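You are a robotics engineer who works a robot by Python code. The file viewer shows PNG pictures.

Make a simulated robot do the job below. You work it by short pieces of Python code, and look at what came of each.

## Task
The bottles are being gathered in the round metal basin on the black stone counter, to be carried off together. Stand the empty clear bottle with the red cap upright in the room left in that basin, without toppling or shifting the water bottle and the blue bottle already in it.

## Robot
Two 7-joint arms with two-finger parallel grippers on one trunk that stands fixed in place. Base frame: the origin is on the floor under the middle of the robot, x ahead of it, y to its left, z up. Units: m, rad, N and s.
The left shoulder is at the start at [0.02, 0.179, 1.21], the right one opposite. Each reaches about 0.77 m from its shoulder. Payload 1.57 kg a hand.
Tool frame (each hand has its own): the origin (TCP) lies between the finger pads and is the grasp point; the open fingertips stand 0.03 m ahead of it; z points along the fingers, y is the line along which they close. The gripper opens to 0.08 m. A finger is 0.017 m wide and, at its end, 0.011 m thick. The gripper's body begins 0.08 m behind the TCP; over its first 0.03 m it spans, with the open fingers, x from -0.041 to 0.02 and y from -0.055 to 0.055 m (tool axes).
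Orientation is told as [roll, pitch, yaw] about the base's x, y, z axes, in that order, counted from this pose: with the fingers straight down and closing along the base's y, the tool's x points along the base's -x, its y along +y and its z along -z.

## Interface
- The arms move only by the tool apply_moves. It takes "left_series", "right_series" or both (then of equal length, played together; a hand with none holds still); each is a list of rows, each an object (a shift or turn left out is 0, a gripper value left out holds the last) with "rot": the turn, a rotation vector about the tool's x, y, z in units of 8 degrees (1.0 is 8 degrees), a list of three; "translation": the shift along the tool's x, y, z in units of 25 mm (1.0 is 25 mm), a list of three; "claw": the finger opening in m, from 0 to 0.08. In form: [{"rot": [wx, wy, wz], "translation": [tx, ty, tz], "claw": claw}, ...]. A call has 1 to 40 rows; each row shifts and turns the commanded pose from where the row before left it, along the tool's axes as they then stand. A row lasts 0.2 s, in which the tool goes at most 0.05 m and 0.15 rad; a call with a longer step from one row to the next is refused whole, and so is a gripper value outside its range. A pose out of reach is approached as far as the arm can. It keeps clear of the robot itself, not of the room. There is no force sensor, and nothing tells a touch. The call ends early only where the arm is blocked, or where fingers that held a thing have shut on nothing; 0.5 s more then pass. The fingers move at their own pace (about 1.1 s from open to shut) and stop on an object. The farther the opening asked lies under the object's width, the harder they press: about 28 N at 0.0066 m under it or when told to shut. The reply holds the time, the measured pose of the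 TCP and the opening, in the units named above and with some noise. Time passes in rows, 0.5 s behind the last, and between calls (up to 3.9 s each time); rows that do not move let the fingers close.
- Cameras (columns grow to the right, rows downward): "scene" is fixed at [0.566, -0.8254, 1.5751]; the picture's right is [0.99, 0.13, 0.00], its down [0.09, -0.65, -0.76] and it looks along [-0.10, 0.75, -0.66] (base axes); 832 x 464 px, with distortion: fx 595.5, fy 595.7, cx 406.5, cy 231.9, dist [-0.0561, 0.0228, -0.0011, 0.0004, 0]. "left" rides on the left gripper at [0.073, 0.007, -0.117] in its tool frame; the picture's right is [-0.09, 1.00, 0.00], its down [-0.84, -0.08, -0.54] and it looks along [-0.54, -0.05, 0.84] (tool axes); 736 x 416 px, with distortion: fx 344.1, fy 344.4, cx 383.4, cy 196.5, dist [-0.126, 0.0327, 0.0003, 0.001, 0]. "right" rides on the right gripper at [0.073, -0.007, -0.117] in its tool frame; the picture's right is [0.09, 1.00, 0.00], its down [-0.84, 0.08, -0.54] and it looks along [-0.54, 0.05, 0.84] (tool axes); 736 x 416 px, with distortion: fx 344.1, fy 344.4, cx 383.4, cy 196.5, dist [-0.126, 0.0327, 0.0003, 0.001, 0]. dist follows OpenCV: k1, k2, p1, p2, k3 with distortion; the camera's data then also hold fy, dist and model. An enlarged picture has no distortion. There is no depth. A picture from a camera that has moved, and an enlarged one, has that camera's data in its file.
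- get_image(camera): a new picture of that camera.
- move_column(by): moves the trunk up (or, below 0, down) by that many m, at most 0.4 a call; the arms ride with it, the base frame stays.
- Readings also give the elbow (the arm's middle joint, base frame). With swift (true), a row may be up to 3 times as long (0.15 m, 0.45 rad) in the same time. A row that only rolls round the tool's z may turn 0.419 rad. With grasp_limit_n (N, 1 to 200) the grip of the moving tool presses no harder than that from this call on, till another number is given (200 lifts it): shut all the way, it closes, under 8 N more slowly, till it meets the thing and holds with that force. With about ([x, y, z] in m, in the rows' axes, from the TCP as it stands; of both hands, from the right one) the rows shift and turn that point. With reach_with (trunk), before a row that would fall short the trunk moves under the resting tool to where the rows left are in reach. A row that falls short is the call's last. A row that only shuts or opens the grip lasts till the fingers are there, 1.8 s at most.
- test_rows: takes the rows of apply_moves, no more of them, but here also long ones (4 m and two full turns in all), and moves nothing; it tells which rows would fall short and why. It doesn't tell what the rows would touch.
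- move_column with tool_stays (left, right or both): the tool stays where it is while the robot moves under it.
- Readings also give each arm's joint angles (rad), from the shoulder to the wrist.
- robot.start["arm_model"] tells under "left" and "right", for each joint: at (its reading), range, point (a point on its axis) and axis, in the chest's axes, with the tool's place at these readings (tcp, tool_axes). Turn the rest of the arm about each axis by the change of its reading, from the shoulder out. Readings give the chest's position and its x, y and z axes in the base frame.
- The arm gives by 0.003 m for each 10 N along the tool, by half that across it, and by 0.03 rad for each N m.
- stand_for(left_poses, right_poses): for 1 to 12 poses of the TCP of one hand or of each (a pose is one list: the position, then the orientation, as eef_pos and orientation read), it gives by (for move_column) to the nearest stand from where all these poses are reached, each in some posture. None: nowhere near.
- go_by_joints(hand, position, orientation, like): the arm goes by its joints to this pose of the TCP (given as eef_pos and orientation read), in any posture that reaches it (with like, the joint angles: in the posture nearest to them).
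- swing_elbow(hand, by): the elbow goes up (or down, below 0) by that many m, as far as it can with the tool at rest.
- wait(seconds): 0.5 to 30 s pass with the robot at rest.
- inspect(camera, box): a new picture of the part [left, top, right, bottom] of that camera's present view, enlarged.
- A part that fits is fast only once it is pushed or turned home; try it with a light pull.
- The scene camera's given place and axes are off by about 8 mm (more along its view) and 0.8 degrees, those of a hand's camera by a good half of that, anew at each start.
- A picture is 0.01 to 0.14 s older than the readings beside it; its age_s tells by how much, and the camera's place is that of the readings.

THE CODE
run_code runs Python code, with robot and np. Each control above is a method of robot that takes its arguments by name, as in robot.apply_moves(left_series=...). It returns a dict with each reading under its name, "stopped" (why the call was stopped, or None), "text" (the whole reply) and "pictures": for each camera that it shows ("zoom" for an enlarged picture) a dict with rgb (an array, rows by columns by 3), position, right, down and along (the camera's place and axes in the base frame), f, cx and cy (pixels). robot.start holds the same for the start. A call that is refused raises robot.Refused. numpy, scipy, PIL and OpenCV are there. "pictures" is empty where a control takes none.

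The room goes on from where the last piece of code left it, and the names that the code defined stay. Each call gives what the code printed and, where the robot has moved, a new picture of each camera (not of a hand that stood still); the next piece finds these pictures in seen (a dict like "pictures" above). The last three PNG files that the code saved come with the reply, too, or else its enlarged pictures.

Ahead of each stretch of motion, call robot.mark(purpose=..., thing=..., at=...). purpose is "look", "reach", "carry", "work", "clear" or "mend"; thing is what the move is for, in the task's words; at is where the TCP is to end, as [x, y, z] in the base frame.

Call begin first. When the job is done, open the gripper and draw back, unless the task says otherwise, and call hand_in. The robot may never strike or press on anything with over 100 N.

Request:
begin()

```text
The code runs in /workdir/runs/start0.
time_s: 0.0
left_eef_pos: [0.4017, -0.0081, 1.1761]
left_orientation: [0.0, 0.001, 0.001]
left_finger_gap: 0.0799
left_joint angles: [1.74, 0.213, -1.182, 1.433, 1.689, -2.011, 1.278]
left_elbow: [0.3036, 0.2176, 1.2702]
right_eef_pos: [0.2518, -0.3109, 1.0867]
right_orientation: [0.001, 0.0, -0.001]
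right_finger_gap: 0.08
right_joint angles: [0.248, 1.948, -0.089, 2.297, 1.958, -1.457, 0.642]
right_elbow: [0.0198, -0.4488, 1.317]
trunk travel left (down, up): [-0.263, 0.307]
chest position: [0.0001, 0.0005, 1.2094]
chest axes: [[1.0, -0.0004, 0.0], [0.0004, 1.0, 0.0], [0.0, 0.0, 1.0]]
at 0 s; pictures: scene, right, left
```

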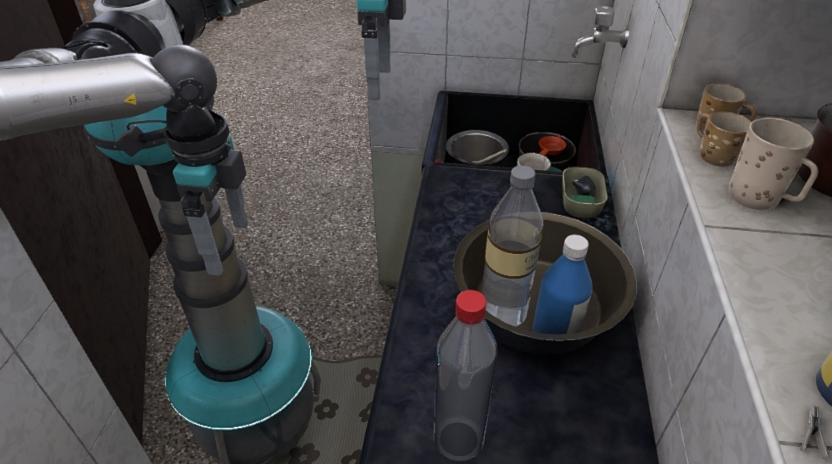

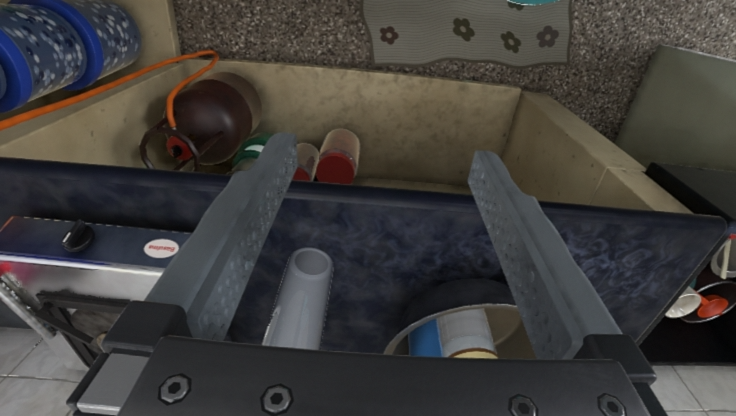

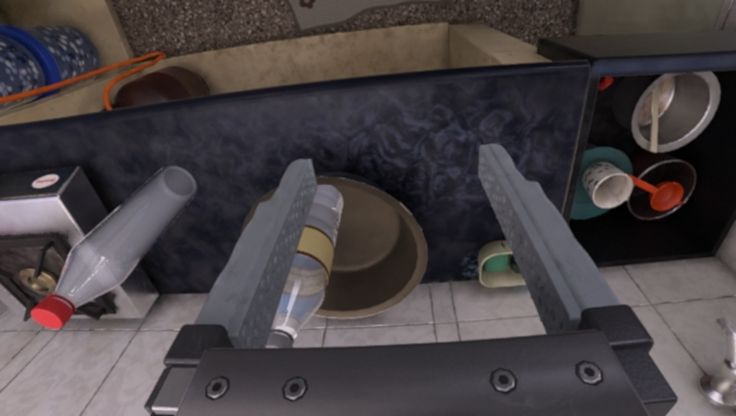

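```python
import json
from PIL import Image
s=robot.start
print(s.keys())
for k,v in s['pictures'].items():
    print(k,{a:(b if a!='rgb' else b.shape) for a,b in v.items()})
print(s['arm_model'])
z=robot.inspect(camera='scene',box=[400,140,680,464])
print({a:(b if a!='rgb' else b.shape) for a,b in z['pictures']['zoom'].items()})
print(z['text'])
```

```text
dict_keys(['stopped', 'text', 'time_s', 'left_eef_pos', 'left_orientation', 'left_finger_gap', 'left_joint angles', 'left_elbow', 'right_eef_pos', 'right_orientation', 'right_finger_gap', 'right_joint angles', 'right_elbow', 'trunk travel left (down, up)', 'chest position', 'chest axes', 'pictures', 'arm_model'])
scene {'position': array([ 0.566 , -0.8254,  1.5751]), 'right': array([0.991 , 0.1342, 0.    ]), 'down': array([ 0.0879, -0.6492, -0.7555]), 'along': array([-0.1014,  0.7487, -0.6551]), 'f': 595.5, 'cx': 406.5, 'cy': 231.9, 'fy': 595.7, 'dist': array([-0.0561,  0.0228, -0.0011,  0.0004,  0.    ]), 'model': 'radial', 'age_s': 0.028, 'rgb': (464, 832, 3)}
right {'position': array([ 0.1789, -0.3185,  1.206 ]), 'right': array([-8.97e-02,  9.96e-01,  7.00e-04]), 'down': array([0.8366, 0.075 , 0.5426]), 'along': array([ 0.5403,  0.0492, -0.84  ]), 'f': 344.1, 'cx': 383.4, 'cy': 196.5, 'fy': 344.4, 'dist': array([-0.126 ,  0.0327,  0.0003,  0.001 ,  0.    ]), 'model': 'radial', 'age_s': 0.041, 'rgb': (416, 736, 3)}
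left {'position': array([ 0.3274, -0.0029,  1.2942]), 'right': array([0.0917, 0.9958, 0.0015]), 'down': array([ 0.8373, -0.078 ,  0.5412]), 'along': array([ 0.539 , -0.0483, -0.8409]), 'f': 344.1, 'cx': 383.4, 'cy': 196.5, 'fy': 344.4, 'dist': array([-0.126 ,  0.0327,  0.0003,  0.001 ,  0.    ]), 'model': 'radial', 'age_s': 0.03, 'rgb': (416, 736, 3)}
{'left': {'at': [1.74009, 0.21328, -1.18229, 1.43239, 1.6893, -2.0101, 1.2781], 'range': [[-1.15192, 2.96706], [-0.40143, 2.56563], [-2.56563, 2.56563], [0.03491, 2.51327], [-2.86234, 2.86234], [-2.00713, 2.00713], [-3.00197, 3.00197]], 'point': [[0.02, 0.1132, 0.0], [0.02, 0.1792, 0.0], [0.1042, 0.1977, 0.0144], [0.3042, 0.2152, 0.0594], [0.3532, 0.1502, 0.099], [0.4009, -0.0082, 0.1768], [0.4009, -0.0082, 0.1218]], 'axis': [[0.0, -1.0, 0.0], [-0.1684, 0.0, 0.9857], [-0.9634, -0.2116, -0.1646], [0.2349, -0.3702, -0.8988], [-0.261, 0.8667, -0.4252], [-0.9575, -0.2883, 0.0001], [0.0001, -0.0001, 1.0]], 'slides': [False, False, False, False, False, False, False], 'tcp': [0.4008, -0.0082, -0.0332], 'tool_axes': [[-1.0, 0.0003, 0.0001], [0.0003, 1.0, 0.0001], [-0.0001, 0.0001, -1.0]]}, 'right': {'at': [0.24853, 1.94726, -0.08901, 2.29773, 1.95843, -1.457, 0.64176], 'range': [[-1.15192, 2.96706], [-0.40143, 2.56563], [-2.56563, 2.56563], [0.03491, 2.51327], [-2.86234, 2.86234], [-2.00713, 2.00713], [-3.00197, 3.00197]], 'point': [[0.02, -0.1132, 0.0], [0.02, -0.1792, 0.0], [0.0121, -0.2605, 0.0311], [0.0216, -0.4509, 0.1085], [0.1067, -0.4202, 0.1093], [0.2524, -0.3117, 0.0885], [0.2524, -0.3117, 0.0335]], 'axis': [[0.0, -1.0, 0.0], [-0.9693, 0.0, -0.246], [-0.0905, -0.9299, 0.3564], [-0.1416, 0.3663, 0.9197], [0.7967, 0.5936, -0.1137], [0.5975, -0.8019, 0.0003], [0.0, -0.0004, -1.0]], 'slides': [False, False, False, False, False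, False, False], 'tcp': [0.2524, -0.3118, -0.1215], 'tool_axes': [[-1.0, 0.0014, 0.0], [0.0014, 1.0, -0.0004], [0.0, -0.0004, -1.0]]}}
{'position': array([ 0.566 , -0.8254,  1.5751]), 'right': array([0.991 , 0.1342, 0.    ]), 'down': array([ 0.0879, -0.6492, -0.7555]), 'along': array([-0.1014,  0.7487, -0.6551]), 'f': 833.1, 'cx': 225.7, 'cy': 129.7, 'age_s': 0.028, 'rgb': (461, 832, 3)}
1.40 times; it has an f, cx and cy of its own
at 0 s; pictures: 002_zoom.png
```

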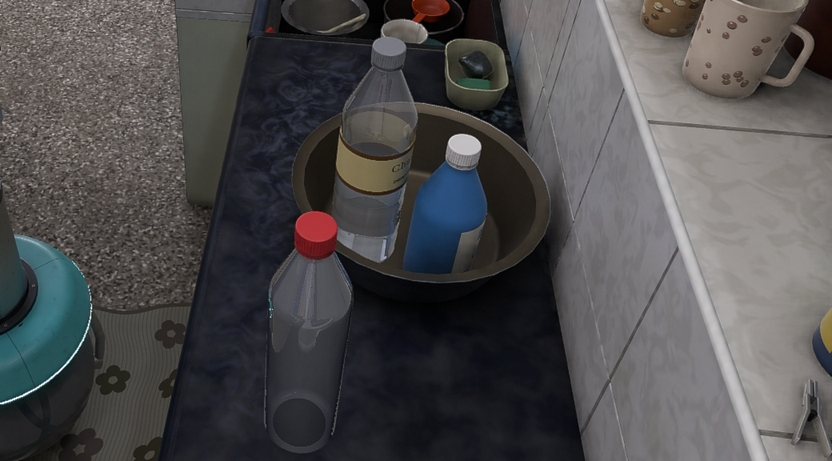

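```python
import cv2
Z={}
def zoom(name,cam,box):
    r=robot.inspect(camera=cam,box=box); p=r['pictures']['zoom']; Z[name]=p
    print(name,r['text'].split('\n')[0],p['rgb'].shape,p['f'],p['cx'],p['cy'])
    Image.fromarray(p['rgb']).save(name+'.png'); return p
zoom('s_basin','scene',[440,195,650,360])
zoom('l_basin','left',[230,160,450,350])
zoom('l_bot','left',[10,150,230,345])
```

```text
s_basin 2.76 times; it has an f, cx and cy of its own (461, 832, 3) 1645.4 29.5 102.4
l_basin 2.09 times; it has an f, cx and cy of its own (416, 736, 3) 719.7 465.3 78.5
l_bot 1.88 times; it has an f, cx and cy of its own (416, 736, 3) 645.3 834.8 99.2
at 0 s; pictures: s_basin.png, l_basin.png, l_bot.png
```

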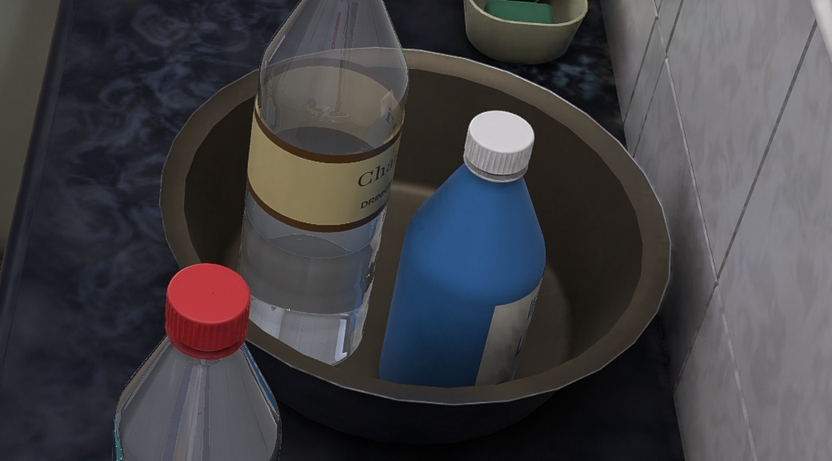

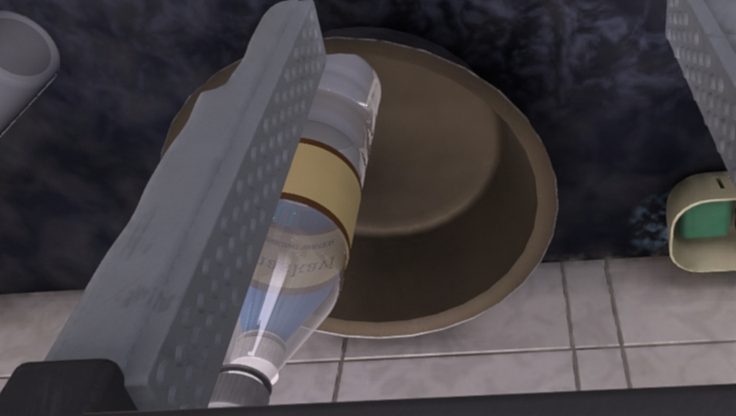

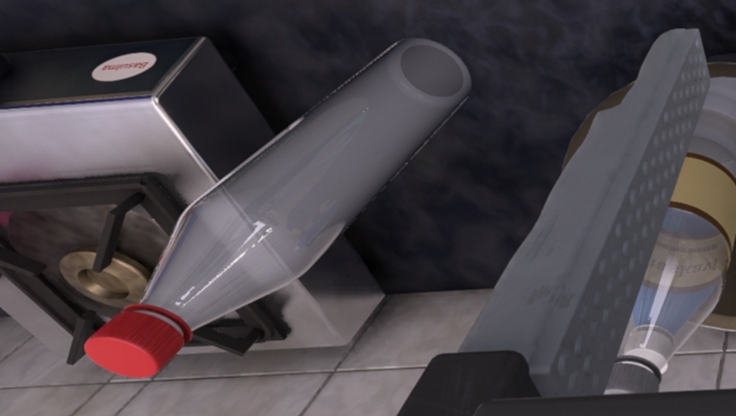

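```python
zoom('s_bot','scene',[400,280,530,464])
zoom('r_bot','right',[240,230,540,370])
zoom('s_top','scene',[430,150,650,300])
```

```text
s_bot 2.47 times; it has an f, cx and cy of its own (461, 832, 3) 1470.7 269.9 -119.0
r_bot 2.32 times; it has an f, cx and cy of its own (416, 736, 3) 798.5 351.8 -43.8
s_top 3.04 times; it has an f, cx and cy of its own (461, 832, 3) 1812.8 6.1 251.0
at 0 s; pictures: s_bot.png, r_bot.png, s_top.png
```

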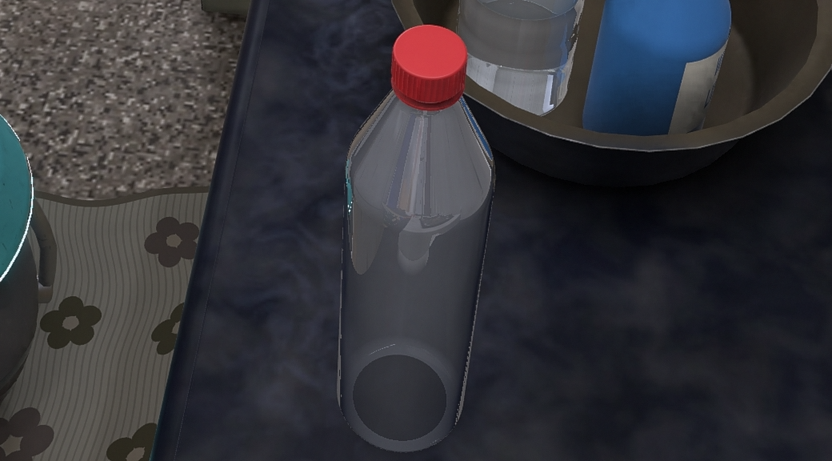

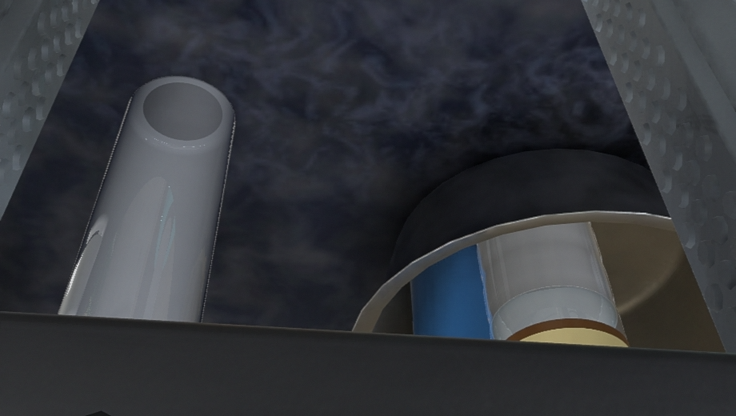

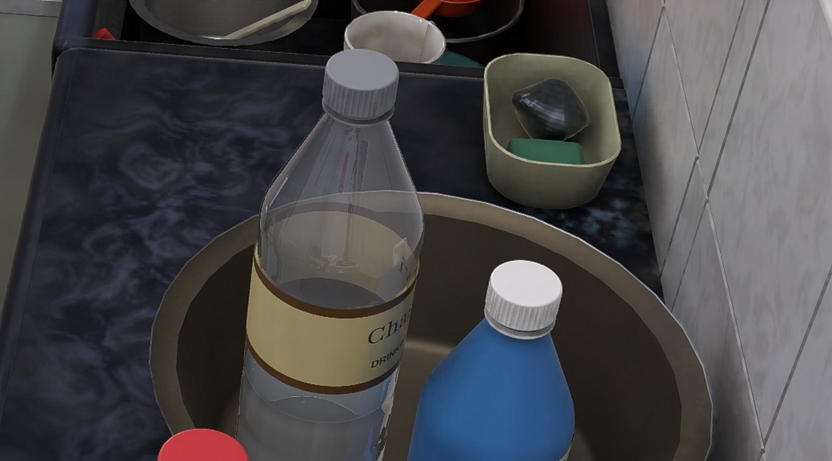

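```python
def ray(p,u,v):
    if 'dist' in p and p.get('dist') is not None:
        K=np.array([[p['f'],0,p['cx']],[0,p['fy'],p['cy']],[0,0,1]])
        x,y=cv2.undistortPointsIter(np.array([[[u,v]]],float),K,np.array(p['dist']),None,None,(3,100,1e-9))[0,0]
    else:
        x=(u-p['cx'])/p['f'];y=(v-p['cy'])/p['f']
    d=x*np.array(p['right'])+y*np.array(p['down'])+np.array(p['along'])
    return np.array(p['position']),d/np.linalg.norm(d)
def proj(p,X):
    X=np.atleast_2d(X)-p['position']
    c=np.stack([X@p['right'],X@p['down'],X@p['along']],1)
    if 'dist' in p:
        K=np.array([[p['f'],0,p['cx']],[0,p['fy'],p['cy']],[0,0,1]])
        return cv2.projectPoints(c,np.zeros(3),np.zeros(3),K,np.array(p['dist']))[0][:,0]
    return np.stack([c[:,0]/c[:,2]*p['f']+p['cx'],c[:,1]/c[:,2]*p['f']+p['cy']],1)
def tri(obs):
    A=np.zeros((3,3));b=np.zeros(3);R=[ray(*o) for o in obs]
    for o,d in R:
        M=np.eye(3)-np.outer(d,d);A+=M;b+=M@o
    X=np.linalg.solve(A,b)
    return X.round(4),[round(float(np.linalg.norm(np.cross(X-o,d))),4) for o,d in R]
def onz(p,u,v,z):
    o,d=ray(p,u,v);return o+d*(z-o[2])/d[2]
P=robot.start['pictures']
print('base',tri([(Z['s_bot'],399.5,398),(Z['r_bot'],182.5,111),(Z['l_bot'],432,70)]))
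print('base sr',tri([(Z['s_bot'],399.5,398),(Z['r_bot'],182.5,111)]))
print('base lr',tri([(Z['r_bot'],182.5,111),(Z['l_bot'],432,70)]))
print('base sl',tri([(Z['s_bot'],399.5,398),(Z['l_bot'],432,70)]))
print('cap',tri([(Z['s_bot'],430,51),(Z['l_bot'],120,356)]))
print('corner',tri([(Z['s_top'],62,50),(P['left'],588,63),(P['right'],725,220)]))
```

```text
base (array([ 0.5786, -0.3879,  0.8031]), [0.0078, 0.0121, 0.0061])
base sr (array([ 0.5749, -0.3922,  0.8114]), [0.0088, 0.0088])
base lr (array([ 0.5942, -0.4022,  0.779 ]), [0.0031, 0.0031])
base sl (array([ 0.5794, -0.3799,  0.8039]), [0.0008, 0.0008])
cap (array([ 0.5754, -0.3806,  1.0941]), [0.0016, 0.0016])
corner (array([0.45  , 0.2954, 0.7874]), [0.011, 0.0056, 0.006])
at 0 s; pictures: none, as the robot has not moved
```

```python
zoom('s_rf','scene',[160,180,280,285])
zoom('s_lf','scene',[330,20,430,110])
zoom('s_mat','scene',[280,350,400,464])
```

```text
s_rf 4.35 times; it has an f, cx and cy of its own (461, 832, 3) 2587.6 1232.5 227.2
s_lf 5.05 times; it has an f, cx and cy of its own (461, 832, 3) 3010.0 550.9 1077.5
s_mat 3.96 times; it has an f, cx and cy of its own (461, 832, 3) 2357.0 682.1 -468.7
at 0 s; pictures: s_rf.png, s_lf.png, s_mat.png
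```

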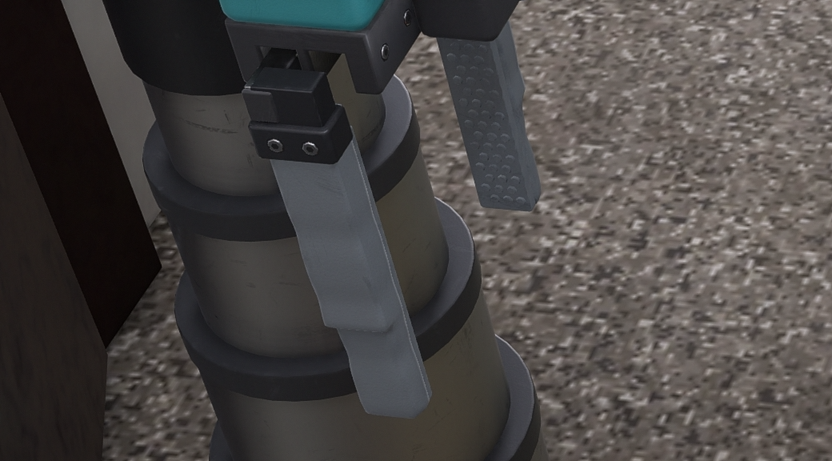

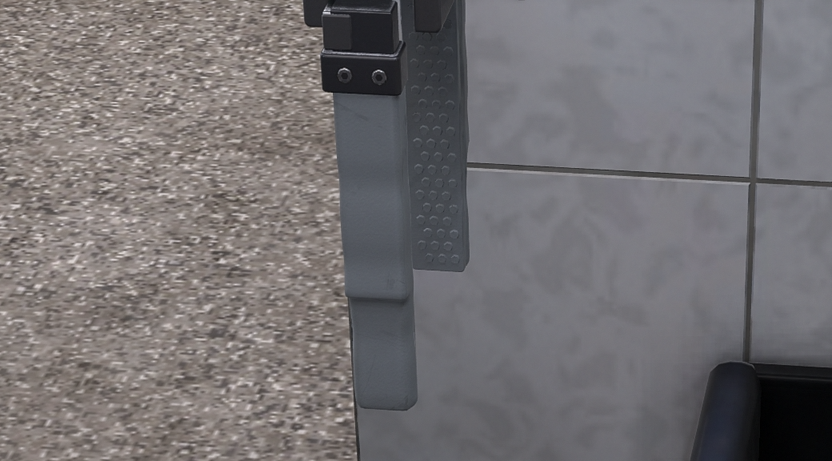

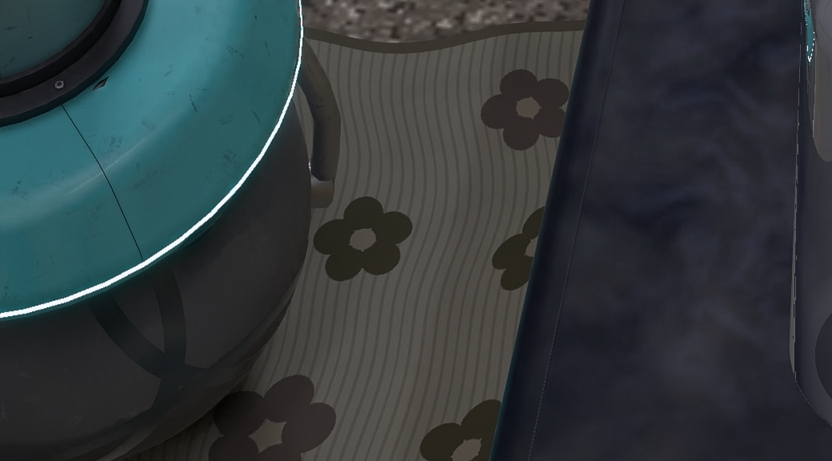

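```python
zoom('r_mat','right',[350,0,590,90])
zoom('l_sink','left',[540,40,736,240])
zoom('s_sink','scene',[415,110,615,230])
```

```text
r_mat 2.84 times; it has an f, cx and cy of its own (416, 736, 3) 977.0 99.4 664.1
l_sink 1.84 times; it has an f, cx and cy of its own (416, 736, 3) 634.5 -85.1 326.3
s_sink 3.81 times; it has an f, cx and cy of its own (461, 832, 3) 2270.7 -1.0 467.8
at 0 s; pictures: r_mat.png, l_sink.png, s_sink.png
```

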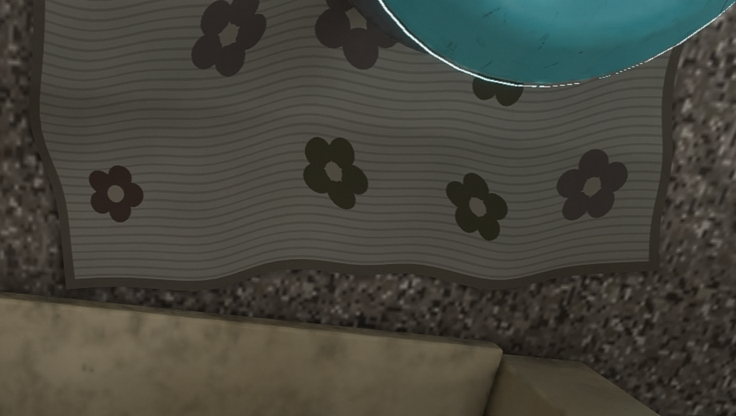

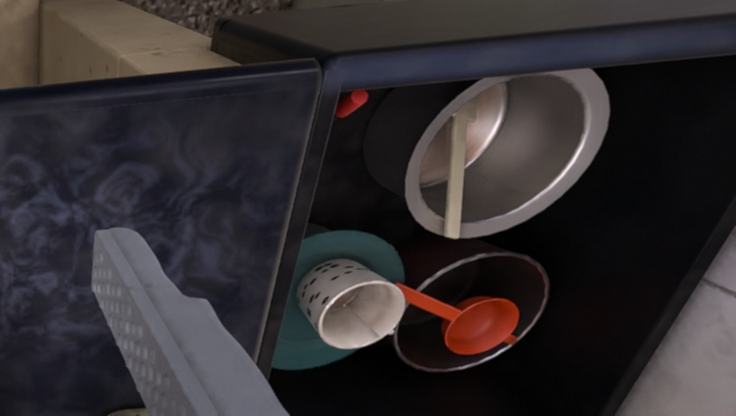

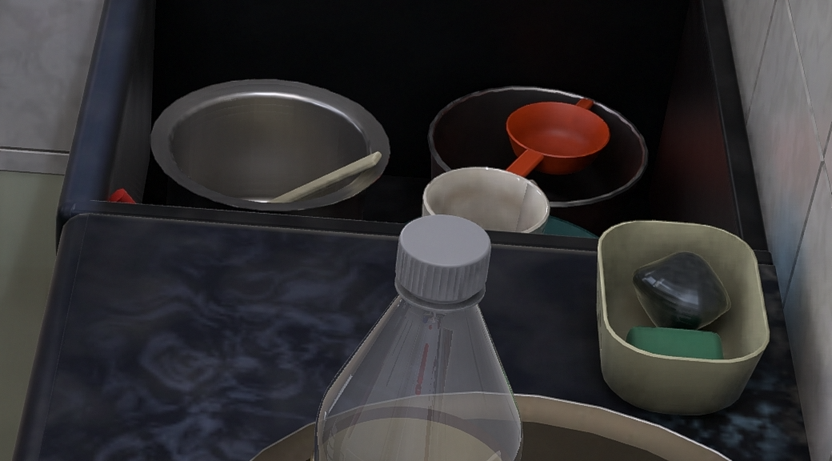

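```python
zoom('r_f','right',[250,115,530,215])
zoom('l_f','left',[260,120,540,220])
zoom('l_stove','left',[0,140,130,220])
```

```text
r_f 2.56 times; it has an f, cx and cy of its own (416, 736, 3) 879.2 350.4 291.0
l_f 2.56 times; it has an f, cx and cy of its own (416, 736, 3) 879.5 323.0 277.9
l_stove 4.46 times; it has an f, cx and cy of its own (416, 736, 3) 1534.6 1949.3 292.5
at 0 s; pictures: r_f.png, l_f.png, l_stove.png
```

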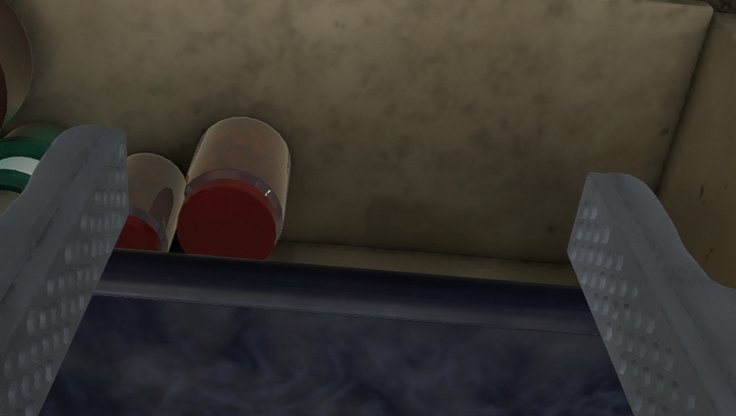

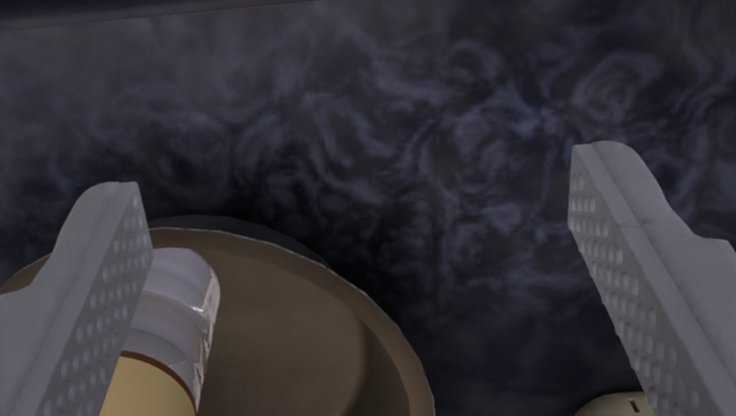

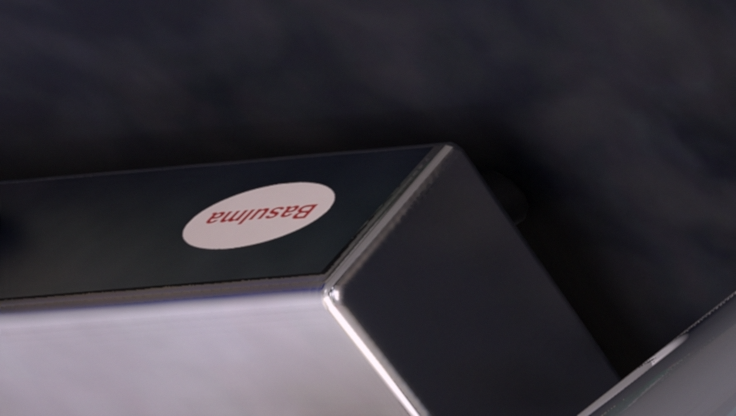

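```python
from scipy.optimize import least_squares
from scipy.spatial.transform import Rotation as Rot
R0=np.diag([-1.,1,-1])
def ori2R(o): return Rot.from_euler('xyz',o).as_matrix()@R0
def R2ori(R): return Rot.from_matrix(R@R0.T).as_euler('xyz')
for k in P: Z[k[0]+'_0']=P[k]
def corr(p,c):
    q=dict(p);M=np.stack([p['right'],p['down'],p['along']],1)
    q['position']=p['position']+M@c[:3]
    M2=M@Rot.from_rotvec(c[3:]).as_matrix()
    q['right'],q['down'],q['along']=M2.T
    return q
rp=np.array(s['right_eef_pos']);lp=np.array(s['left_eef_pos'])
known=[('s_rf',507,210,rp+[0,.04,-.03],4),('s_rf',391,416,rp+[0,-.049,-.03],8),
('s_lf',464,271,lp+[.0085,.04,-.03],4),('s_lf',383,409,lp+[0,-.049,-.03],8),
('r_f',126.5,171,rp+[0,-.04,-.03],4),('r_f',578,212,rp+[0,.04,-.03],4),
('l_f',144,219,lp+[0,-.04,-.03],4),('l_f',570.5,185,lp+[0,.04,-.03],4)]
for n,u,v,X,sg in known: print(n,(u,v),proj(Z[n],X).round(1))
pts={'base':[('s_bot',399.5,398),('r_bot',182.5,111),('l_bot',432,70)],
'cap':[('s_bot',430,51),('l_bot',120,356)],
'f1':[('s_mat',528,107),('r_mat',592,186)],'f2':[('s_mat',468,450),('r_mat',334,172)],'f4':[('s_mat',268,435),('r_mat',356,22)],
'spoon':[('s_sink',378,157),('l_sink',452,237)],'tab':[('s_sink',586,101),('l_sink',514,340)],
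'label':[('l_stove',259,216),('r_0',161,248)]}
rim={'s_basin':[(160,203),(176,137),(215,92),(420,50),(500,69),(565,101),(620,144),(655,192),(671,242),(668,290),(636,341),(560,390),(460,404),(400,399),(300,370),(175,258)],
'l_basin':[(557,200),(546,150),(515,105),(470,70),(410,46),(350,38),(550,243),(520,286),(470,320),(400,336),(340,335),(165,140),(190,95),(230,65)],
'r_bot':[(353,330),(385,283),(430,252),(490,228),(560,213),(600,211),(665,217)]}
names=list(pts)
x0=np.r_[np.zeros(18),np.concatenate([tri([(Z[n],u,v) for n,u,v in pts[k]])[0] for k in names]),0.67,-0.04,0.9,0.16]
def unpack(x):
    C={'s':x[:6],'r':x[6:12],'l':x[12:18]}
    X={k:x[18+3*i:21+3*i] for i,k in enumerate(names)}
    return C,X,x[-4:]
def res(x):
    C,X,B=unpack(x);r=[]
    cam=lambda n:corr(Z[n],C[n[0]])
    r+=list(C['s'][:3]/[.005,.005,.008])+list(C['s'][3:]/0.009)
    for h in 'rl': r+=list(C[h][:3]/.003)+list(C[h][3:]/0.006)
    for n,u,v,Xk,sg in known: r+=list((proj(cam(n),Xk)[0]-[u,v])/sg)
    for k in names:
        for n,u,v in pts[k]: r+=list((proj(cam(n),X[k])[0]-[u,v])/max(1,Z[n]['f']/700))
    for k in ['f1','f2','f4']: r.append((X[k][2]-0.005)/0.004)
    r+=list((X['base'][:2]-X['cap'][:2])/0.001)
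    for n in rim:
        for u,v in rim[n]:
            q=onz(cam(n),u,v,B[2]);r.append((np.linalg.norm(q[:2]-B[:2])-B[3])/0.002)
    return np.array(r)
sol=least_squares(res,x0,x_scale=0.01)
C,X,B=unpack(sol.x)
np.set_printoptions(precision=4,suppress=True,linewidth=150)
print(C,X,B,sol.cost);print(res(sol.x).round(1))
```

```text
s_rf (507, 210) [[453.  240.5]]
s_rf (391, 416) [[338.  449.4]]
s_lf (464, 271) [[424.7 288.2]]
s_lf (383, 409) [[345.  425.4]]
r_f (126.5, 171) [[140.8 170. ]]
r_f (578, 212) [[564.8 204.5]]
l_f (144, 219) [[120.4 201.9]]
l_f (570.5, 185) [[545.7 166.4]]
{'s': array([-0.0009,  0.0073, -0.0137, -0.002 , -0.0118,  0.0007]), 'r': array([-0.0005, -0.0017,  0.0071, -0.0012,  0.0048, -0.0035]), 'l': array([-0.0018, -0.0023, -0.0019,  0.0056, -0.0164, -0.0005])} {'base': array([ 0.5714, -0.3948,  0.8026]), 'cap': array([ 0.5707, -0.3945,  1.0938]), 'f1': array([0.2727, 0.2418, 0.004 ]), 'f2': array([ 0.2862, -0.0462,  0.004 ]), 'f4': array([ 0.1476, -0.0556,  0.0059]), 'spoon': array([0.6289, 0.4769, 0.7272]), 'tab': array([0.7775, 0.6088, 0.7019]), 'label': array([ 0.5209, -0.6016,  0.852 ])} [ 0.6853 -0.1248  0.894   0.1474] 18.016062850450982
[-0.2  1.5 -1.7 -0.2 -1.3  0.1 -0.2 -0.6  2.4 -0.2  0.8 -0.6 -0.6 -0.8 -0.6  0.9 -2.7 -0.1 -1.1  0.5  0.1 -0.3  0.1 -0.2  0.4 -0.5  0.8  0.3 -1.3
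 -0.5  0.9  0.2 -0.5 -0.1  0.  -0.3  0.6 -0.3 -0.6 -0.1  0.4  0.4 -0.   0.1 -0.6 -0.2 -0.1  0.3 -0.5 -0.1 -0.   0.3  0.9 -0.  -0.1 -0.5 -0.   0.1
  0.   0.  -0.   0.   0.   0.   0.  -0.1 -0.1  0.1 -0.2 -0.2  0.2  0.6 -0.3  0.   0.   0.6  0.3  0.3 -0.3 -0.2 -0.2 -0.   0.3 -0.   0.6 -0.1 -0.3
  0.1  0.  -0.4 -0.2 -0.1  0.1 -0.  -0.4  0.1 -0.1  0.5 -0.3 -0.1 -0.3  0.1 -0.4 -0.3  0.2  0.2 -0.   0.3  0.2 -0.2]
at 0 s; pictures: none, as the robot has not moved
```

```python
cam=lambda n:corr(Z[n],C[n[0]])
for n,L in {'l_basin':[(500,135),(492,180),(460,212),(420,229),(370,235)],'s_basin':[(400,187),(430,192),(565,300),(568,340)]}.items():
    for u,v in L:
        q=onz(cam(n),u,v,0.806);print(n,q,np.linalg.norm(q[:2]-B[:2]).round(4))
print('outer')
for n,L in {'r_bot':[(405,225),(450,178),(500,157),(560,149),(620,155)],'s_basin':[(300,415),(370,440),(430,444),(500,430),(550,398)]}.items():
    for u,v in L:
        q=onz(cam(n),u,v,0.803);print(n,q,np.linalg.norm(q[:2]-B[:2]).round(4))
def cylfit(obs,x0):
    def f(x):
        r=[]
        for p,u,v in obs:
            o,d=ray(p,u,v);n=np.array([-d[1],d[0]]);n/=np.linalg.norm(n)
            r.append(abs(n@(x[:2]-o[:2]))-x[2])
        return r
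    so=least_squares(f,x0);return so.x,so.fun.round(4)
print('red',cylfit([(cam('s_bot'),342,280),(cam('s_bot'),338,385),(cam('s_bot'),484,280),(cam('s_bot'),469,385),(cam('r_bot'),122,125),(cam('r_bot'),62,305),(cam('r_bot'),232,145),(cam('r_bot'),204,315),(cam('l_bot'),304,115),(cam('l_bot'),400,171)],[.57,-.39,.037]))
print('water',cylfit([(cam('s_basin'),251,130),(cam('s_basin'),241,250),(cam('s_basin'),400,150),(cam('s_basin'),377,265),(cam('l_basin'),362,200),(cam('l_basin'),377,120),(cam('r_bot'),480,260),(cam('r_bot'),490,325),(cam('r_bot'),596,240),(cam('r_bot'),623,320)],[.64,-.16,.04]))
print('water cap',tri([(cam('s_top'),359,118),(cam('l_basin'),245,378)]))
for z in [1.0,1.02,1.04,1.06,1.08,1.1]: print(z,'water',onz(cam('s_top'),362,70,z),'blue',onz(cam('s_top'),526,282,z))
print('blue',cylfit([(cam('s_basin'),399,260),(cam('s_basin'),381,360),(cam('s_basin'),543,280),(cam('s_basin'),517,370),(cam('r_bot'),411,290),(cam('r_bot'),413,330)],[.72,-.17,.04]))
for a,b in [(393,51),(467,51)]: print(onz(cam('s_bot'),a,b,1.094))
```

```text
l_basin [ 0.6918 -0.0181  0.806 ] 0.1069
l_basin [ 0.7406 -0.0288  0.806 ] 0.1108
l_basin [ 0.7759 -0.0609  0.806 ] 0.1109
l_basin [ 0.7937 -0.1001  0.806 ] 0.1112
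l_basin [ 0.7972 -0.1478  0.806 ] 0.1143
s_basin [ 0.694  -0.0157  0.806 ] 0.1094
s_basin [ 0.7137 -0.0179  0.806 ] 0.1106
s_basin [ 0.7935 -0.1049  0.806 ] 0.11
s_basin [ 0.792  -0.1382  0.806 ] 0.1076
outer
r_bot [ 0.6739 -0.2301  0.803 ] 0.106
r_bot [ 0.6197 -0.2046  0.803 ] 0.1033
r_bot [ 0.5951 -0.1729  0.803 ] 0.1022
r_bot [ 0.5834 -0.1325  0.803 ] 0.1022
r_bot [ 0.5853 -0.0889  0.803 ] 0.1062
s_basin [ 0.6314 -0.2157  0.803 ] 0.1057
s_basin [ 0.6719 -0.2284  0.803 ] 0.1045
s_basin [ 0.7062 -0.2266  0.803 ] 0.1039
s_basin [ 0.7469 -0.2109  0.803 ] 0.1059
s_basin [ 0.7778 -0.1829  0.803 ] 0.1093
red (array([ 0.5724, -0.3947,  0.0361]), array([ 0.0005,  0.0003, -0.0001,  0.0004, -0.0002, -0.    , -0.0003, -0.0002, -0.0005,  0.    ]))
water (array([ 0.6285, -0.1484,  0.0401]), array([ 0.0013, -0.0005,  0.0007,  0.0001,  0.0003, -0.0003, -0.0005, -0.0003, -0.001 ,  0.0003]))
water cap (array([ 0.6296, -0.1491,  1.0721]), [0.0012, 0.0012])
1.0 water [ 0.6393 -0.0081  1.    ] blue [ 0.7156 -0.1727  1.    ]
1.02 water [ 0.6368 -0.0369  1.02  ] blue [ 0.7105 -0.1958  1.02  ]
1.04 water [ 0.6343 -0.0657  1.04  ] blue [ 0.7054 -0.2189  1.04  ]
1.06 water [ 0.6318 -0.0944  1.06  ] blue [ 0.7002 -0.242   1.06  ]
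1.08 water [ 0.6293 -0.1232  1.08  ] blue [ 0.6951 -0.2651  1.08  ]
1.1 water [ 0.6268 -0.152   1.1   ] blue [ 0.69   -0.2882  1.1   ]
blue (array([ 0.7148, -0.1831,  0.0383]), array([ 0.0006, -0.0006,  0.    , -0.    , -0.0003,  0.0003]))
[ 0.5541 -0.3964  1.094 ]
[ 0.5865 -0.3919  1.094 ]
at 0 s; pictures: none, as the robot has not moved
```

```python
from scipy.spatial.transform import Slerp
def Rt(theta,psi): return ori2R([0,np.radians(theta-90),np.radians(psi)])
def mkrows(p0,Rs0,poses,claws=None):
    rows=[];p,R=np.array(p0),Rs0
    for i,(q,Q) in enumerate(poses):
        r={'translation':(R.T@(np.array(q)-p)/0.025).tolist(),'rot':(Rot.from_matrix(R.T@Q).as_rotvec()/np.radians(8)).tolist()}
        if claws is not None and claws[i] is not None: r['claw']=float(claws[i])
        rows.append(r);p,R=np.array(q),Q
    return rows
p0=np.array([0.2522,-0.3111,1.0872]);Rr0=ori2R([0,0,0])
for th,psi,up in [(35,-8,0.13),(40,-5,0.13),(30,-10,0.13),(25,-10,0),(35,-15,0.13)]:
    Rg=Rt(th,-15);Rp=Rt(th,psi)
    poses=[([.51,-.378,1.13],Rg),([.572,-.395,1.084],Rg),([.66,-.30,1.335-up],Rg),([.715,-.17,1.335-up],Rp),([.703,-.08,1.335-up],Rp),([.703,-.08,1.21-up],Rp),([.703,-.08,1.087-up],Rp)]
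    t=robot.test_rows(right_series=mkrows(p0,Rr0,poses));print(th,psi,up,t['text'])
print(t.keys())
zoom('s_grip','scene',[120,40,290,285])
for u,v in [(622,245),(640,360),(655,435)]: print('wall',onz(cam('s_0'),u,v,0.8))
```

```text
35 -8 0.13 right hand would fall short: row 4, 5, 6, 7 (row 4: joint 1, 2 at its end (1 is at the shoulder); short by 0.089 m and 0.07 rad; another posture of the arm reaches the last pose; with reach_with the robot looks for a place from which the rows are in reach)
40 -5 0.13 right hand would fall short: row 4, 5, 6, 7 (row 4: joint 1, 2 at its end (1 is at the shoulder); short by 0.107 m and 0.14 rad; another posture of the arm reaches the last pose; with reach_with the robot looks for a place from which the rows are in reach)
30 -10 0.13 right hand would fall short: row 4, 5, 6, 7 (row 4: joint 1, 2 at its end (1 is at the shoulder); short by 0.076 m and 0.052 rad; another posture of the arm reaches the last pose; with reach_with the robot looks for a place from which the rows are in reach)
25 -10 0 right hand would fall short: row 4, 5, 6, 7 (row 4: joint 1, 2 at its end (1 is at the shoulder); short by 0.106 m and 0.052 rad; another posture of the arm reaches the last pose; with reach_with the robot looks for a place from which the rows are in reach)
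35 -15 0.13 right hand would fall short: row 4, 5, 6, 7 (row 4: joint 1, 2 at its end (1 is at the shoulder); short by 0.094 m and 0.0 rad; another posture of the arm reaches the last pose; with reach_with the robot looks for a place from which the rows are in reach)
dict_keys(['stopped', 'text', 'right hand would fall short', 'pictures'])
s_grip 1.85 times; it has an f, cx and cy of its own (461, 832, 3) 1103.5 794.1 360.8
wall [0.8545 0.0609 0.8   ]
wall [ 0.849  -0.2163  0.8   ]
wall [ 0.8516 -0.35    0.8   ]
at 0 s; pictures: scene, s_grip.png
```

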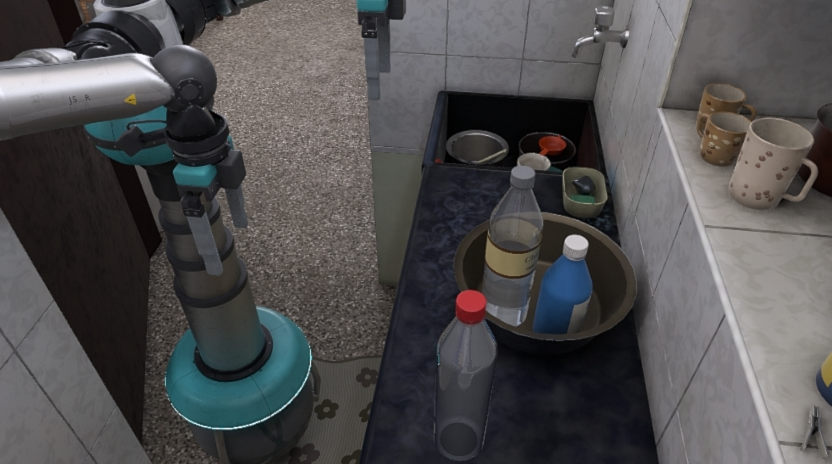

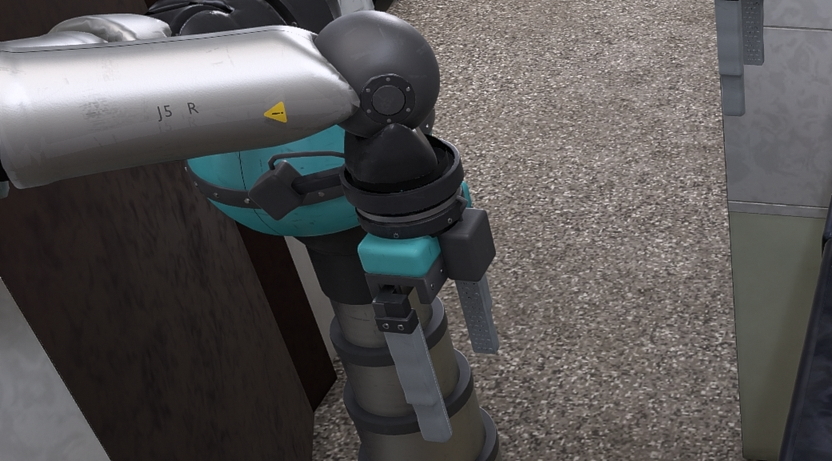

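```python
AM=s['arm_model']
def fk(q,h='right',chest=np.array([0,0,1.2094])):
    m=AM[h];R=np.eye(3);t=np.zeros(3);pts_=[]
    for i in range(7):
        a=np.array(m['axis'][i]);a/=np.linalg.norm(a);c=np.array(m['point'][i])
        pts_.append(R@c+t+chest)
        Q=Rot.from_rotvec(a*(q[i]-m['at'][i])).as_matrix()
        t=t+R@(c-Q@c);R=R@Q
    return R@np.array(m['tcp'])+t+chest,R@np.array(m['tool_axes']).T,np.array(pts_)
rg=np.array(AM['right']['range'])
def ik(p,R,q0,up=0,w=0.003):
    ch=np.array([0,0,1.2094+up])
    def f(q):
        a,A,_=fk(q,chest=ch)
        return np.r_[a-p,0.2*Rot.from_matrix(A@R.T).as_rotvec(),w*(q-q0)]
    so=least_squares(f,np.clip(q0,rg[:,0]+.02,rg[:,1]-.02),bounds=(rg[:,0]+.01,rg[:,1]-.01))
    return so.x,np.linalg.norm(so.fun[:6]),fk(so.x,chest=ch)[2]
th=35;Rg=Rt(th,-12);Rp=Rt(th,-6)
seq=[([.703,-.08,1.087],Rp,.13),([.703,-.08,1.21],Rp,.13),([.703,-.08,1.335],Rp,.13),([.715,-.17,1.335],Rp,.13),([.66,-.30,1.335],Rg,.13),([.572,-.395,1.214],Rg,.13),([.572,-.395,1.084],Rg,0),([.50,-.38,1.135],Rg,0)]
for seed in [[1.3,0.3,0.9,0.7,0.5,-0.9,-1.2],[1.2,0.1,0.4,0.7,1.0,-0.9,0],[1.5,0.3,1.5,0.7,1.5,-0.9,0]]:
    q=np.array(seed);print()
    for p,R,up in seq:
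        q,e,J=ik(np.array(p),R,q,up);print(p,q.round(2),round(e,4),'elbow',J[3].round(3),'wrist',J[5].round(3))
print(robot.stand_for(right_poses=[list(p)+R2ori(R).tolist() for p,R,up in seq])['text'])
```

```text
[0.703, -0.08, 1.087] [ 0.98 -0.39  0.44  0.76 -0.72 -0.7   0.17] 0.0003 elbow [ 0.262 -0.079  1.209] wrist [ 0.532 -0.062  1.208]
[0.703, -0.08, 1.21] [ 1.11 -0.39  0.3   0.94 -0.59 -1.04  0.11] 0.0 elbow [ 0.276 -0.076  1.244] wrist [ 0.532 -0.062  1.33 ]
[0.703, -0.08, 1.335] [ 1.42 -0.36  0.33  0.8  -0.59 -1.22  0.13] 0.0 elbow [ 0.296 -0.084  1.325] wrist [ 0.532 -0.062  1.455]
[0.715, -0.17, 1.335] [ 1.43 -0.21  0.4   0.81 -0.47 -1.2  -0.05] 0.0 elbow [ 0.308 -0.129  1.326] wrist [ 0.544 -0.152  1.455]
[0.66, -0.3, 1.335] [ 1.3  -0.09  0.48  1.21 -0.4  -1.42 -0.27] 0.0 elbow [ 0.307 -0.165  1.285] wrist [ 0.492 -0.264  1.455]
[0.572, -0.395, 1.214] [ 0.91 -0.03  0.69  1.64 -0.13 -1.48 -0.56] 0.0001 elbow [ 0.264 -0.188  1.178] wrist [ 0.404 -0.359  1.334]
[0.572, -0.395, 1.084] [ 0.91 -0.03  0.69  1.64 -0.13 -1.48 -0.56] 0.0 elbow [ 0.264 -0.188  1.048] wrist [ 0.404 -0.359  1.204]
[0.5, -0.38, 1.135] [ 0.92 -0.05  0.66  1.98 -0.16 -1.81 -0.59] 0.0 elbow [ 0.265 -0.182  1.05 ] wrist [ 0.332 -0.344  1.255]

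[0.703, -0.08, 1.087] [ 0.96 -0.13 -0.26  0.76 -0.29 -0.84  0.52] 0.0002 elbow [ 0.271 -0.133  1.197] wrist [ 0.532 -0.062  1.208]
[0.703, -0.08, 1.21] [ 1.1  -0.14 -0.23  0.94 -0.2  -1.14  0.4 ] 0.0 elbow [ 0.289 -0.132  1.235] wrist [ 0.532 -0.062  1.33 ]
[0.703, -0.08, 1.335] [ 1.41 -0.16 -0.18  0.8  -0.15 -1.3   0.34] 0.0 elbow [ 0.307 -0.127  1.32 ] wrist [ 0.532 -0.062  1.455]
[0.715, -0.17, 1.335] [ 1.4  -0.01 -0.11  0.81 -0.05 -1.26  0.18] 0.0 elbow [ 0.312 -0.173  1.319] wrist [ 0.544 -0.152  1.455]
[0.66, -0.3, 1.335] [ 1.22  0.2   0.01  1.21  0.02 -1.48  0.06] 0.0 elbow [ 0.298 -0.238  1.269] wrist [ 0.492 -0.264  1.455]
[0.572, -0.395, 1.214] [ 0.72  0.34  0.29  1.64  0.22 -1.46 -0.12] 0.0001 elbow [ 0.219 -0.283  1.152] wrist [ 0.404 -0.359  1.334]
[0.572, -0.395, 1.084] [ 0.72  0.34  0.29  1.64  0.22 -1.46 -0.12] 0.0 elbow [ 0.219 -0.283  1.022] wrist [ 0.404 -0.359  1.204]
[0.5, -0.38, 1.135] [ 0.69  0.36  0.34  1.98  0.26 -1.78 -0.07] 0.0 elbow [ 0.212 -0.292  1.019] wrist [ 0.332 -0.344  1.255]

[0.703, -0.08, 1.087] [ 0.95 -0.3   0.17  0.76 -0.56 -0.76  0.3 ] 0.0002 elbow [ 0.264 -0.098  1.2  ] wrist [ 0.532 -0.062  1.208]
[0.703, -0.08, 1.21] [ 1.1  -0.34  0.19  0.94 -0.51 -1.07  0.17] 0.0 elbow [ 0.279 -0.087  1.239] wrist [ 0.532 -0.062  1.33 ]
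[0.703, -0.08, 1.335] [ 1.41 -0.32  0.21  0.8  -0.49 -1.24  0.17] 0.0 elbow [ 0.299 -0.093  1.322] wrist [ 0.532 -0.062  1.455]
[0.715, -0.17, 1.335] [ 1.42 -0.17  0.29  0.81 -0.38 -1.22  0.  ] 0.0 elbow [ 0.309 -0.138  1.322] wrist [ 0.544 -0.152  1.455]
[0.66, -0.3, 1.335] [ 1.27 -0.03  0.38  1.21 -0.31 -1.44 -0.2 ] 0.0 elbow [ 0.306 -0.18   1.278] wrist [ 0.492 -0.264  1.455]
[0.572, -0.395, 1.214] [ 0.86  0.04  0.6   1.64 -0.06 -1.49 -0.47] 0.0001 elbow [ 0.255 -0.207  1.168] wrist [ 0.404 -0.359  1.334]
[0.572, -0.395, 1.084] [ 0.86  0.04  0.6   1.64 -0.06 -1.49 -0.47] 0.0 elbow [ 0.255 -0.207  1.038] wrist [ 0.404 -0.359  1.204]
[0.5, -0.38, 1.135] [ 0.86  0.03  0.59  1.98 -0.07 -1.82 -0.48] 0.0 elbow [ 0.256 -0.203  1.038] wrist [ 0.332 -0.344  1.255]
by: None
at 0 s; pictures: scene
```

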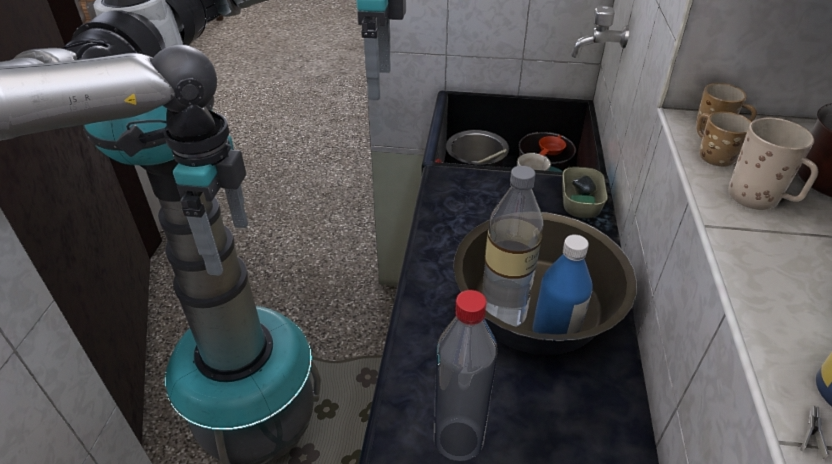

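```python
for p,R,up in seq:
    print(p,robot.stand_for(right_poses=[list(p)+R2ori(R).tolist()])['text'].split('\n')[0])
for seed in [[1.1,0.15,-1.0,0.76,0.5,-0.9,0.6],[1.3,0.2,-1.5,0.76,1.0,-0.7,0.7]]:
    q=np.array(seed);print()
    for p,R,up in seq:
        q,e,J=ik(np.array(p),R,q,up);print(p,q.round(2),round(e,4),'elbow',J[3].round(3),'wrist',J[5].round(3))
```

```text
[0.703, -0.08, 1.087] by: 0.0
[0.703, -0.08, 1.21] by: 0.1
[0.703, -0.08, 1.335] by: 0.2
[0.715, -0.17, 1.335] by: 0.2
[0.66, -0.3, 1.335] by: 0.2
[0.572, -0.395, 1.214] by: 0.0
[0.572, -0.395, 1.084] by: 0.0
[0.5, -0.38, 1.135] by: 0.0

[0.703, -0.08, 1.087] [ 1.13  0.09 -1.02  0.76  0.19 -0.85  0.93] 0.0 elbow [ 0.29  -0.181  1.227] wrist [ 0.532 -0.062  1.207]
[0.703, -0.08, 1.21] [ 1.29  0.14 -0.95  0.94  0.33 -1.12  0.8 ] 0.0 elbow [ 0.305 -0.198  1.275] wrist [ 0.532 -0.062  1.33 ]
[0.703, -0.08, 1.335] [ 1.55  0.08 -0.88  0.8   0.45 -1.25  0.65] 0.0 elbow [ 0.312 -0.18   1.35 ] wrist [ 0.532 -0.062  1.455]
[0.715, -0.17, 1.335] [ 1.53  0.24 -0.82  0.81  0.54 -1.19  0.49] 0.0 elbow [ 0.308 -0.228  1.347] wrist [ 0.544 -0.152  1.455]
[0.66, -0.3, 1.335] [ 1.39  0.6  -0.74  1.21  0.61 -1.33  0.5 ] 0.0001 elbow [ 0.27  -0.329  1.315] wrist [ 0.492 -0.264  1.455]
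[0.572, -0.395, 1.214] [ 0.91  1.09 -0.68  1.64  0.75 -1.06  0.65] 0.0001 elbow [ 0.152 -0.429  1.265] wrist [ 0.404 -0.359  1.335]
[0.572, -0.395, 1.084] [ 0.91  1.09 -0.68  1.64  0.75 -1.06  0.65] 0.0 elbow [ 0.152 -0.429  1.135] wrist [ 0.404 -0.359  1.204]
[0.5, -0.38, 1.135] [ 0.89  1.33 -0.62  1.98  0.87 -1.18  0.8 ] 0.0 elbow [ 0.101 -0.458  1.173] wrist [ 0.332 -0.344  1.255]

[0.703, -0.08, 1.087] [ 1.31  0.14 -1.56  0.75  0.52 -0.78  1.2 ] 0.0001 elbow [ 0.303 -0.193  1.266] wrist [ 0.532 -0.062  1.208]
[0.703, -0.08, 1.21] [ 1.51  0.22 -1.48  0.94  0.69 -0.99  1.05] 0.0 elbow [ 0.31  -0.216  1.325] wrist [ 0.532 -0.062  1.33 ]
[0.703, -0.08, 1.335] [ 1.72  0.16 -1.38  0.8   0.86 -1.13  0.83] 0.0001 elbow [ 0.308 -0.198  1.389] wrist [ 0.532 -0.062  1.455]
[0.715, -0.17, 1.335] [ 1.7   0.33 -1.35  0.81  0.93 -1.05  0.66] 0.0 elbow [ 0.301 -0.247  1.384] wrist [ 0.544 -0.152  1.455]
[0.66, -0.3, 1.335] [ 1.68  0.74 -1.33  1.21  0.93 -1.14  0.72] 0.0001 elbow [ 0.252 -0.355  1.372] wrist [ 0.492 -0.264  1.455]
[0.572, -0.395, 1.214] [ 1.43  1.22 -1.41  1.64  0.85 -0.87  0.87] 0.0001 elbow [ 0.147 -0.443  1.327] wrist [ 0.404 -0.359  1.335]
[0.572, -0.395, 1.084] [ 1.43  1.22 -1.41  1.64  0.85 -0.87  0.87] 0.0 elbow [ 0.147 -0.443  1.197] wrist [ 0.404 -0.359  1.204]
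[0.5, -0.38, 1.135] [ 1.51  1.42 -1.35  1.98  0.91 -1.06  0.91] 0.0 elbow [ 0.093 -0.463  1.212] wrist [ 0.332 -0.344  1.255]
at 0 s; pictures: scene
```

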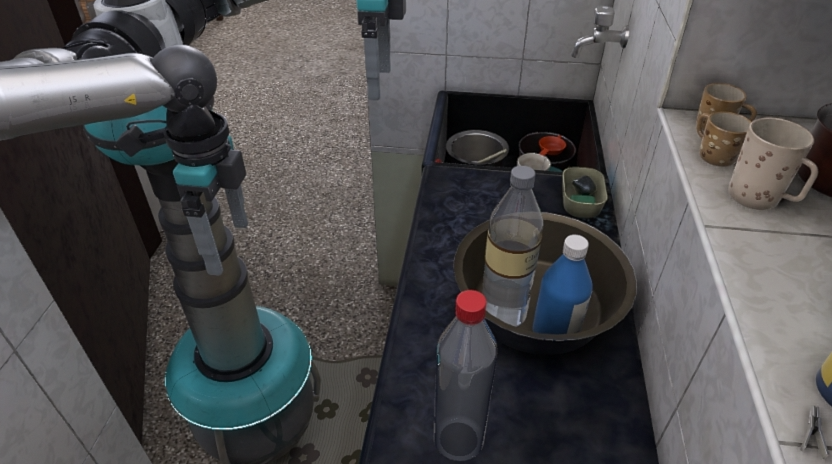

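```python
def sf(L): return robot.stand_for(right_poses=[list(p)+R2ori(R).tolist() for p,R in L])['text'].split('\n')[0]
for z in [1.25,1.335,1.4]: print(z,sf([([.5,-.3,z],Rg)]),sf([([.6,-.3,z],Rg)]),sf([([.66,-.3,z],Rg)]))
for th_ in [20,25,30,35]:
  for psi in [0,-8]:
    R=Rt(th_,psi)
    print(th_,psi,sf([([.703,-.08,1.087],R),([.703,-.08,1.335],R),([.712,-.17,1.335],R)]),sf([([.703,-.08,1.335],R)]))
```

```text
1.25 by: 0.0 by: 0.0 by: 0.1
1.335 by: 0.0 by: 0.1 by: 0.2
1.4 by: 0.0 by: 0.2 by: 0.3
20 0 by: 0.1 by: 0.2
20 -8 by: 0.1 by: 0.2
25 0 by: 0.1 by: 0.2
25 -8 by: 0.1 by: 0.2
30 0 by: 0.1 by: 0.2
30 -8 by: 0.1 by: 0.2
35 0 by: None by: 0.2
35 -8 by: None by: 0.2
at 0 s; pictures: scene
```

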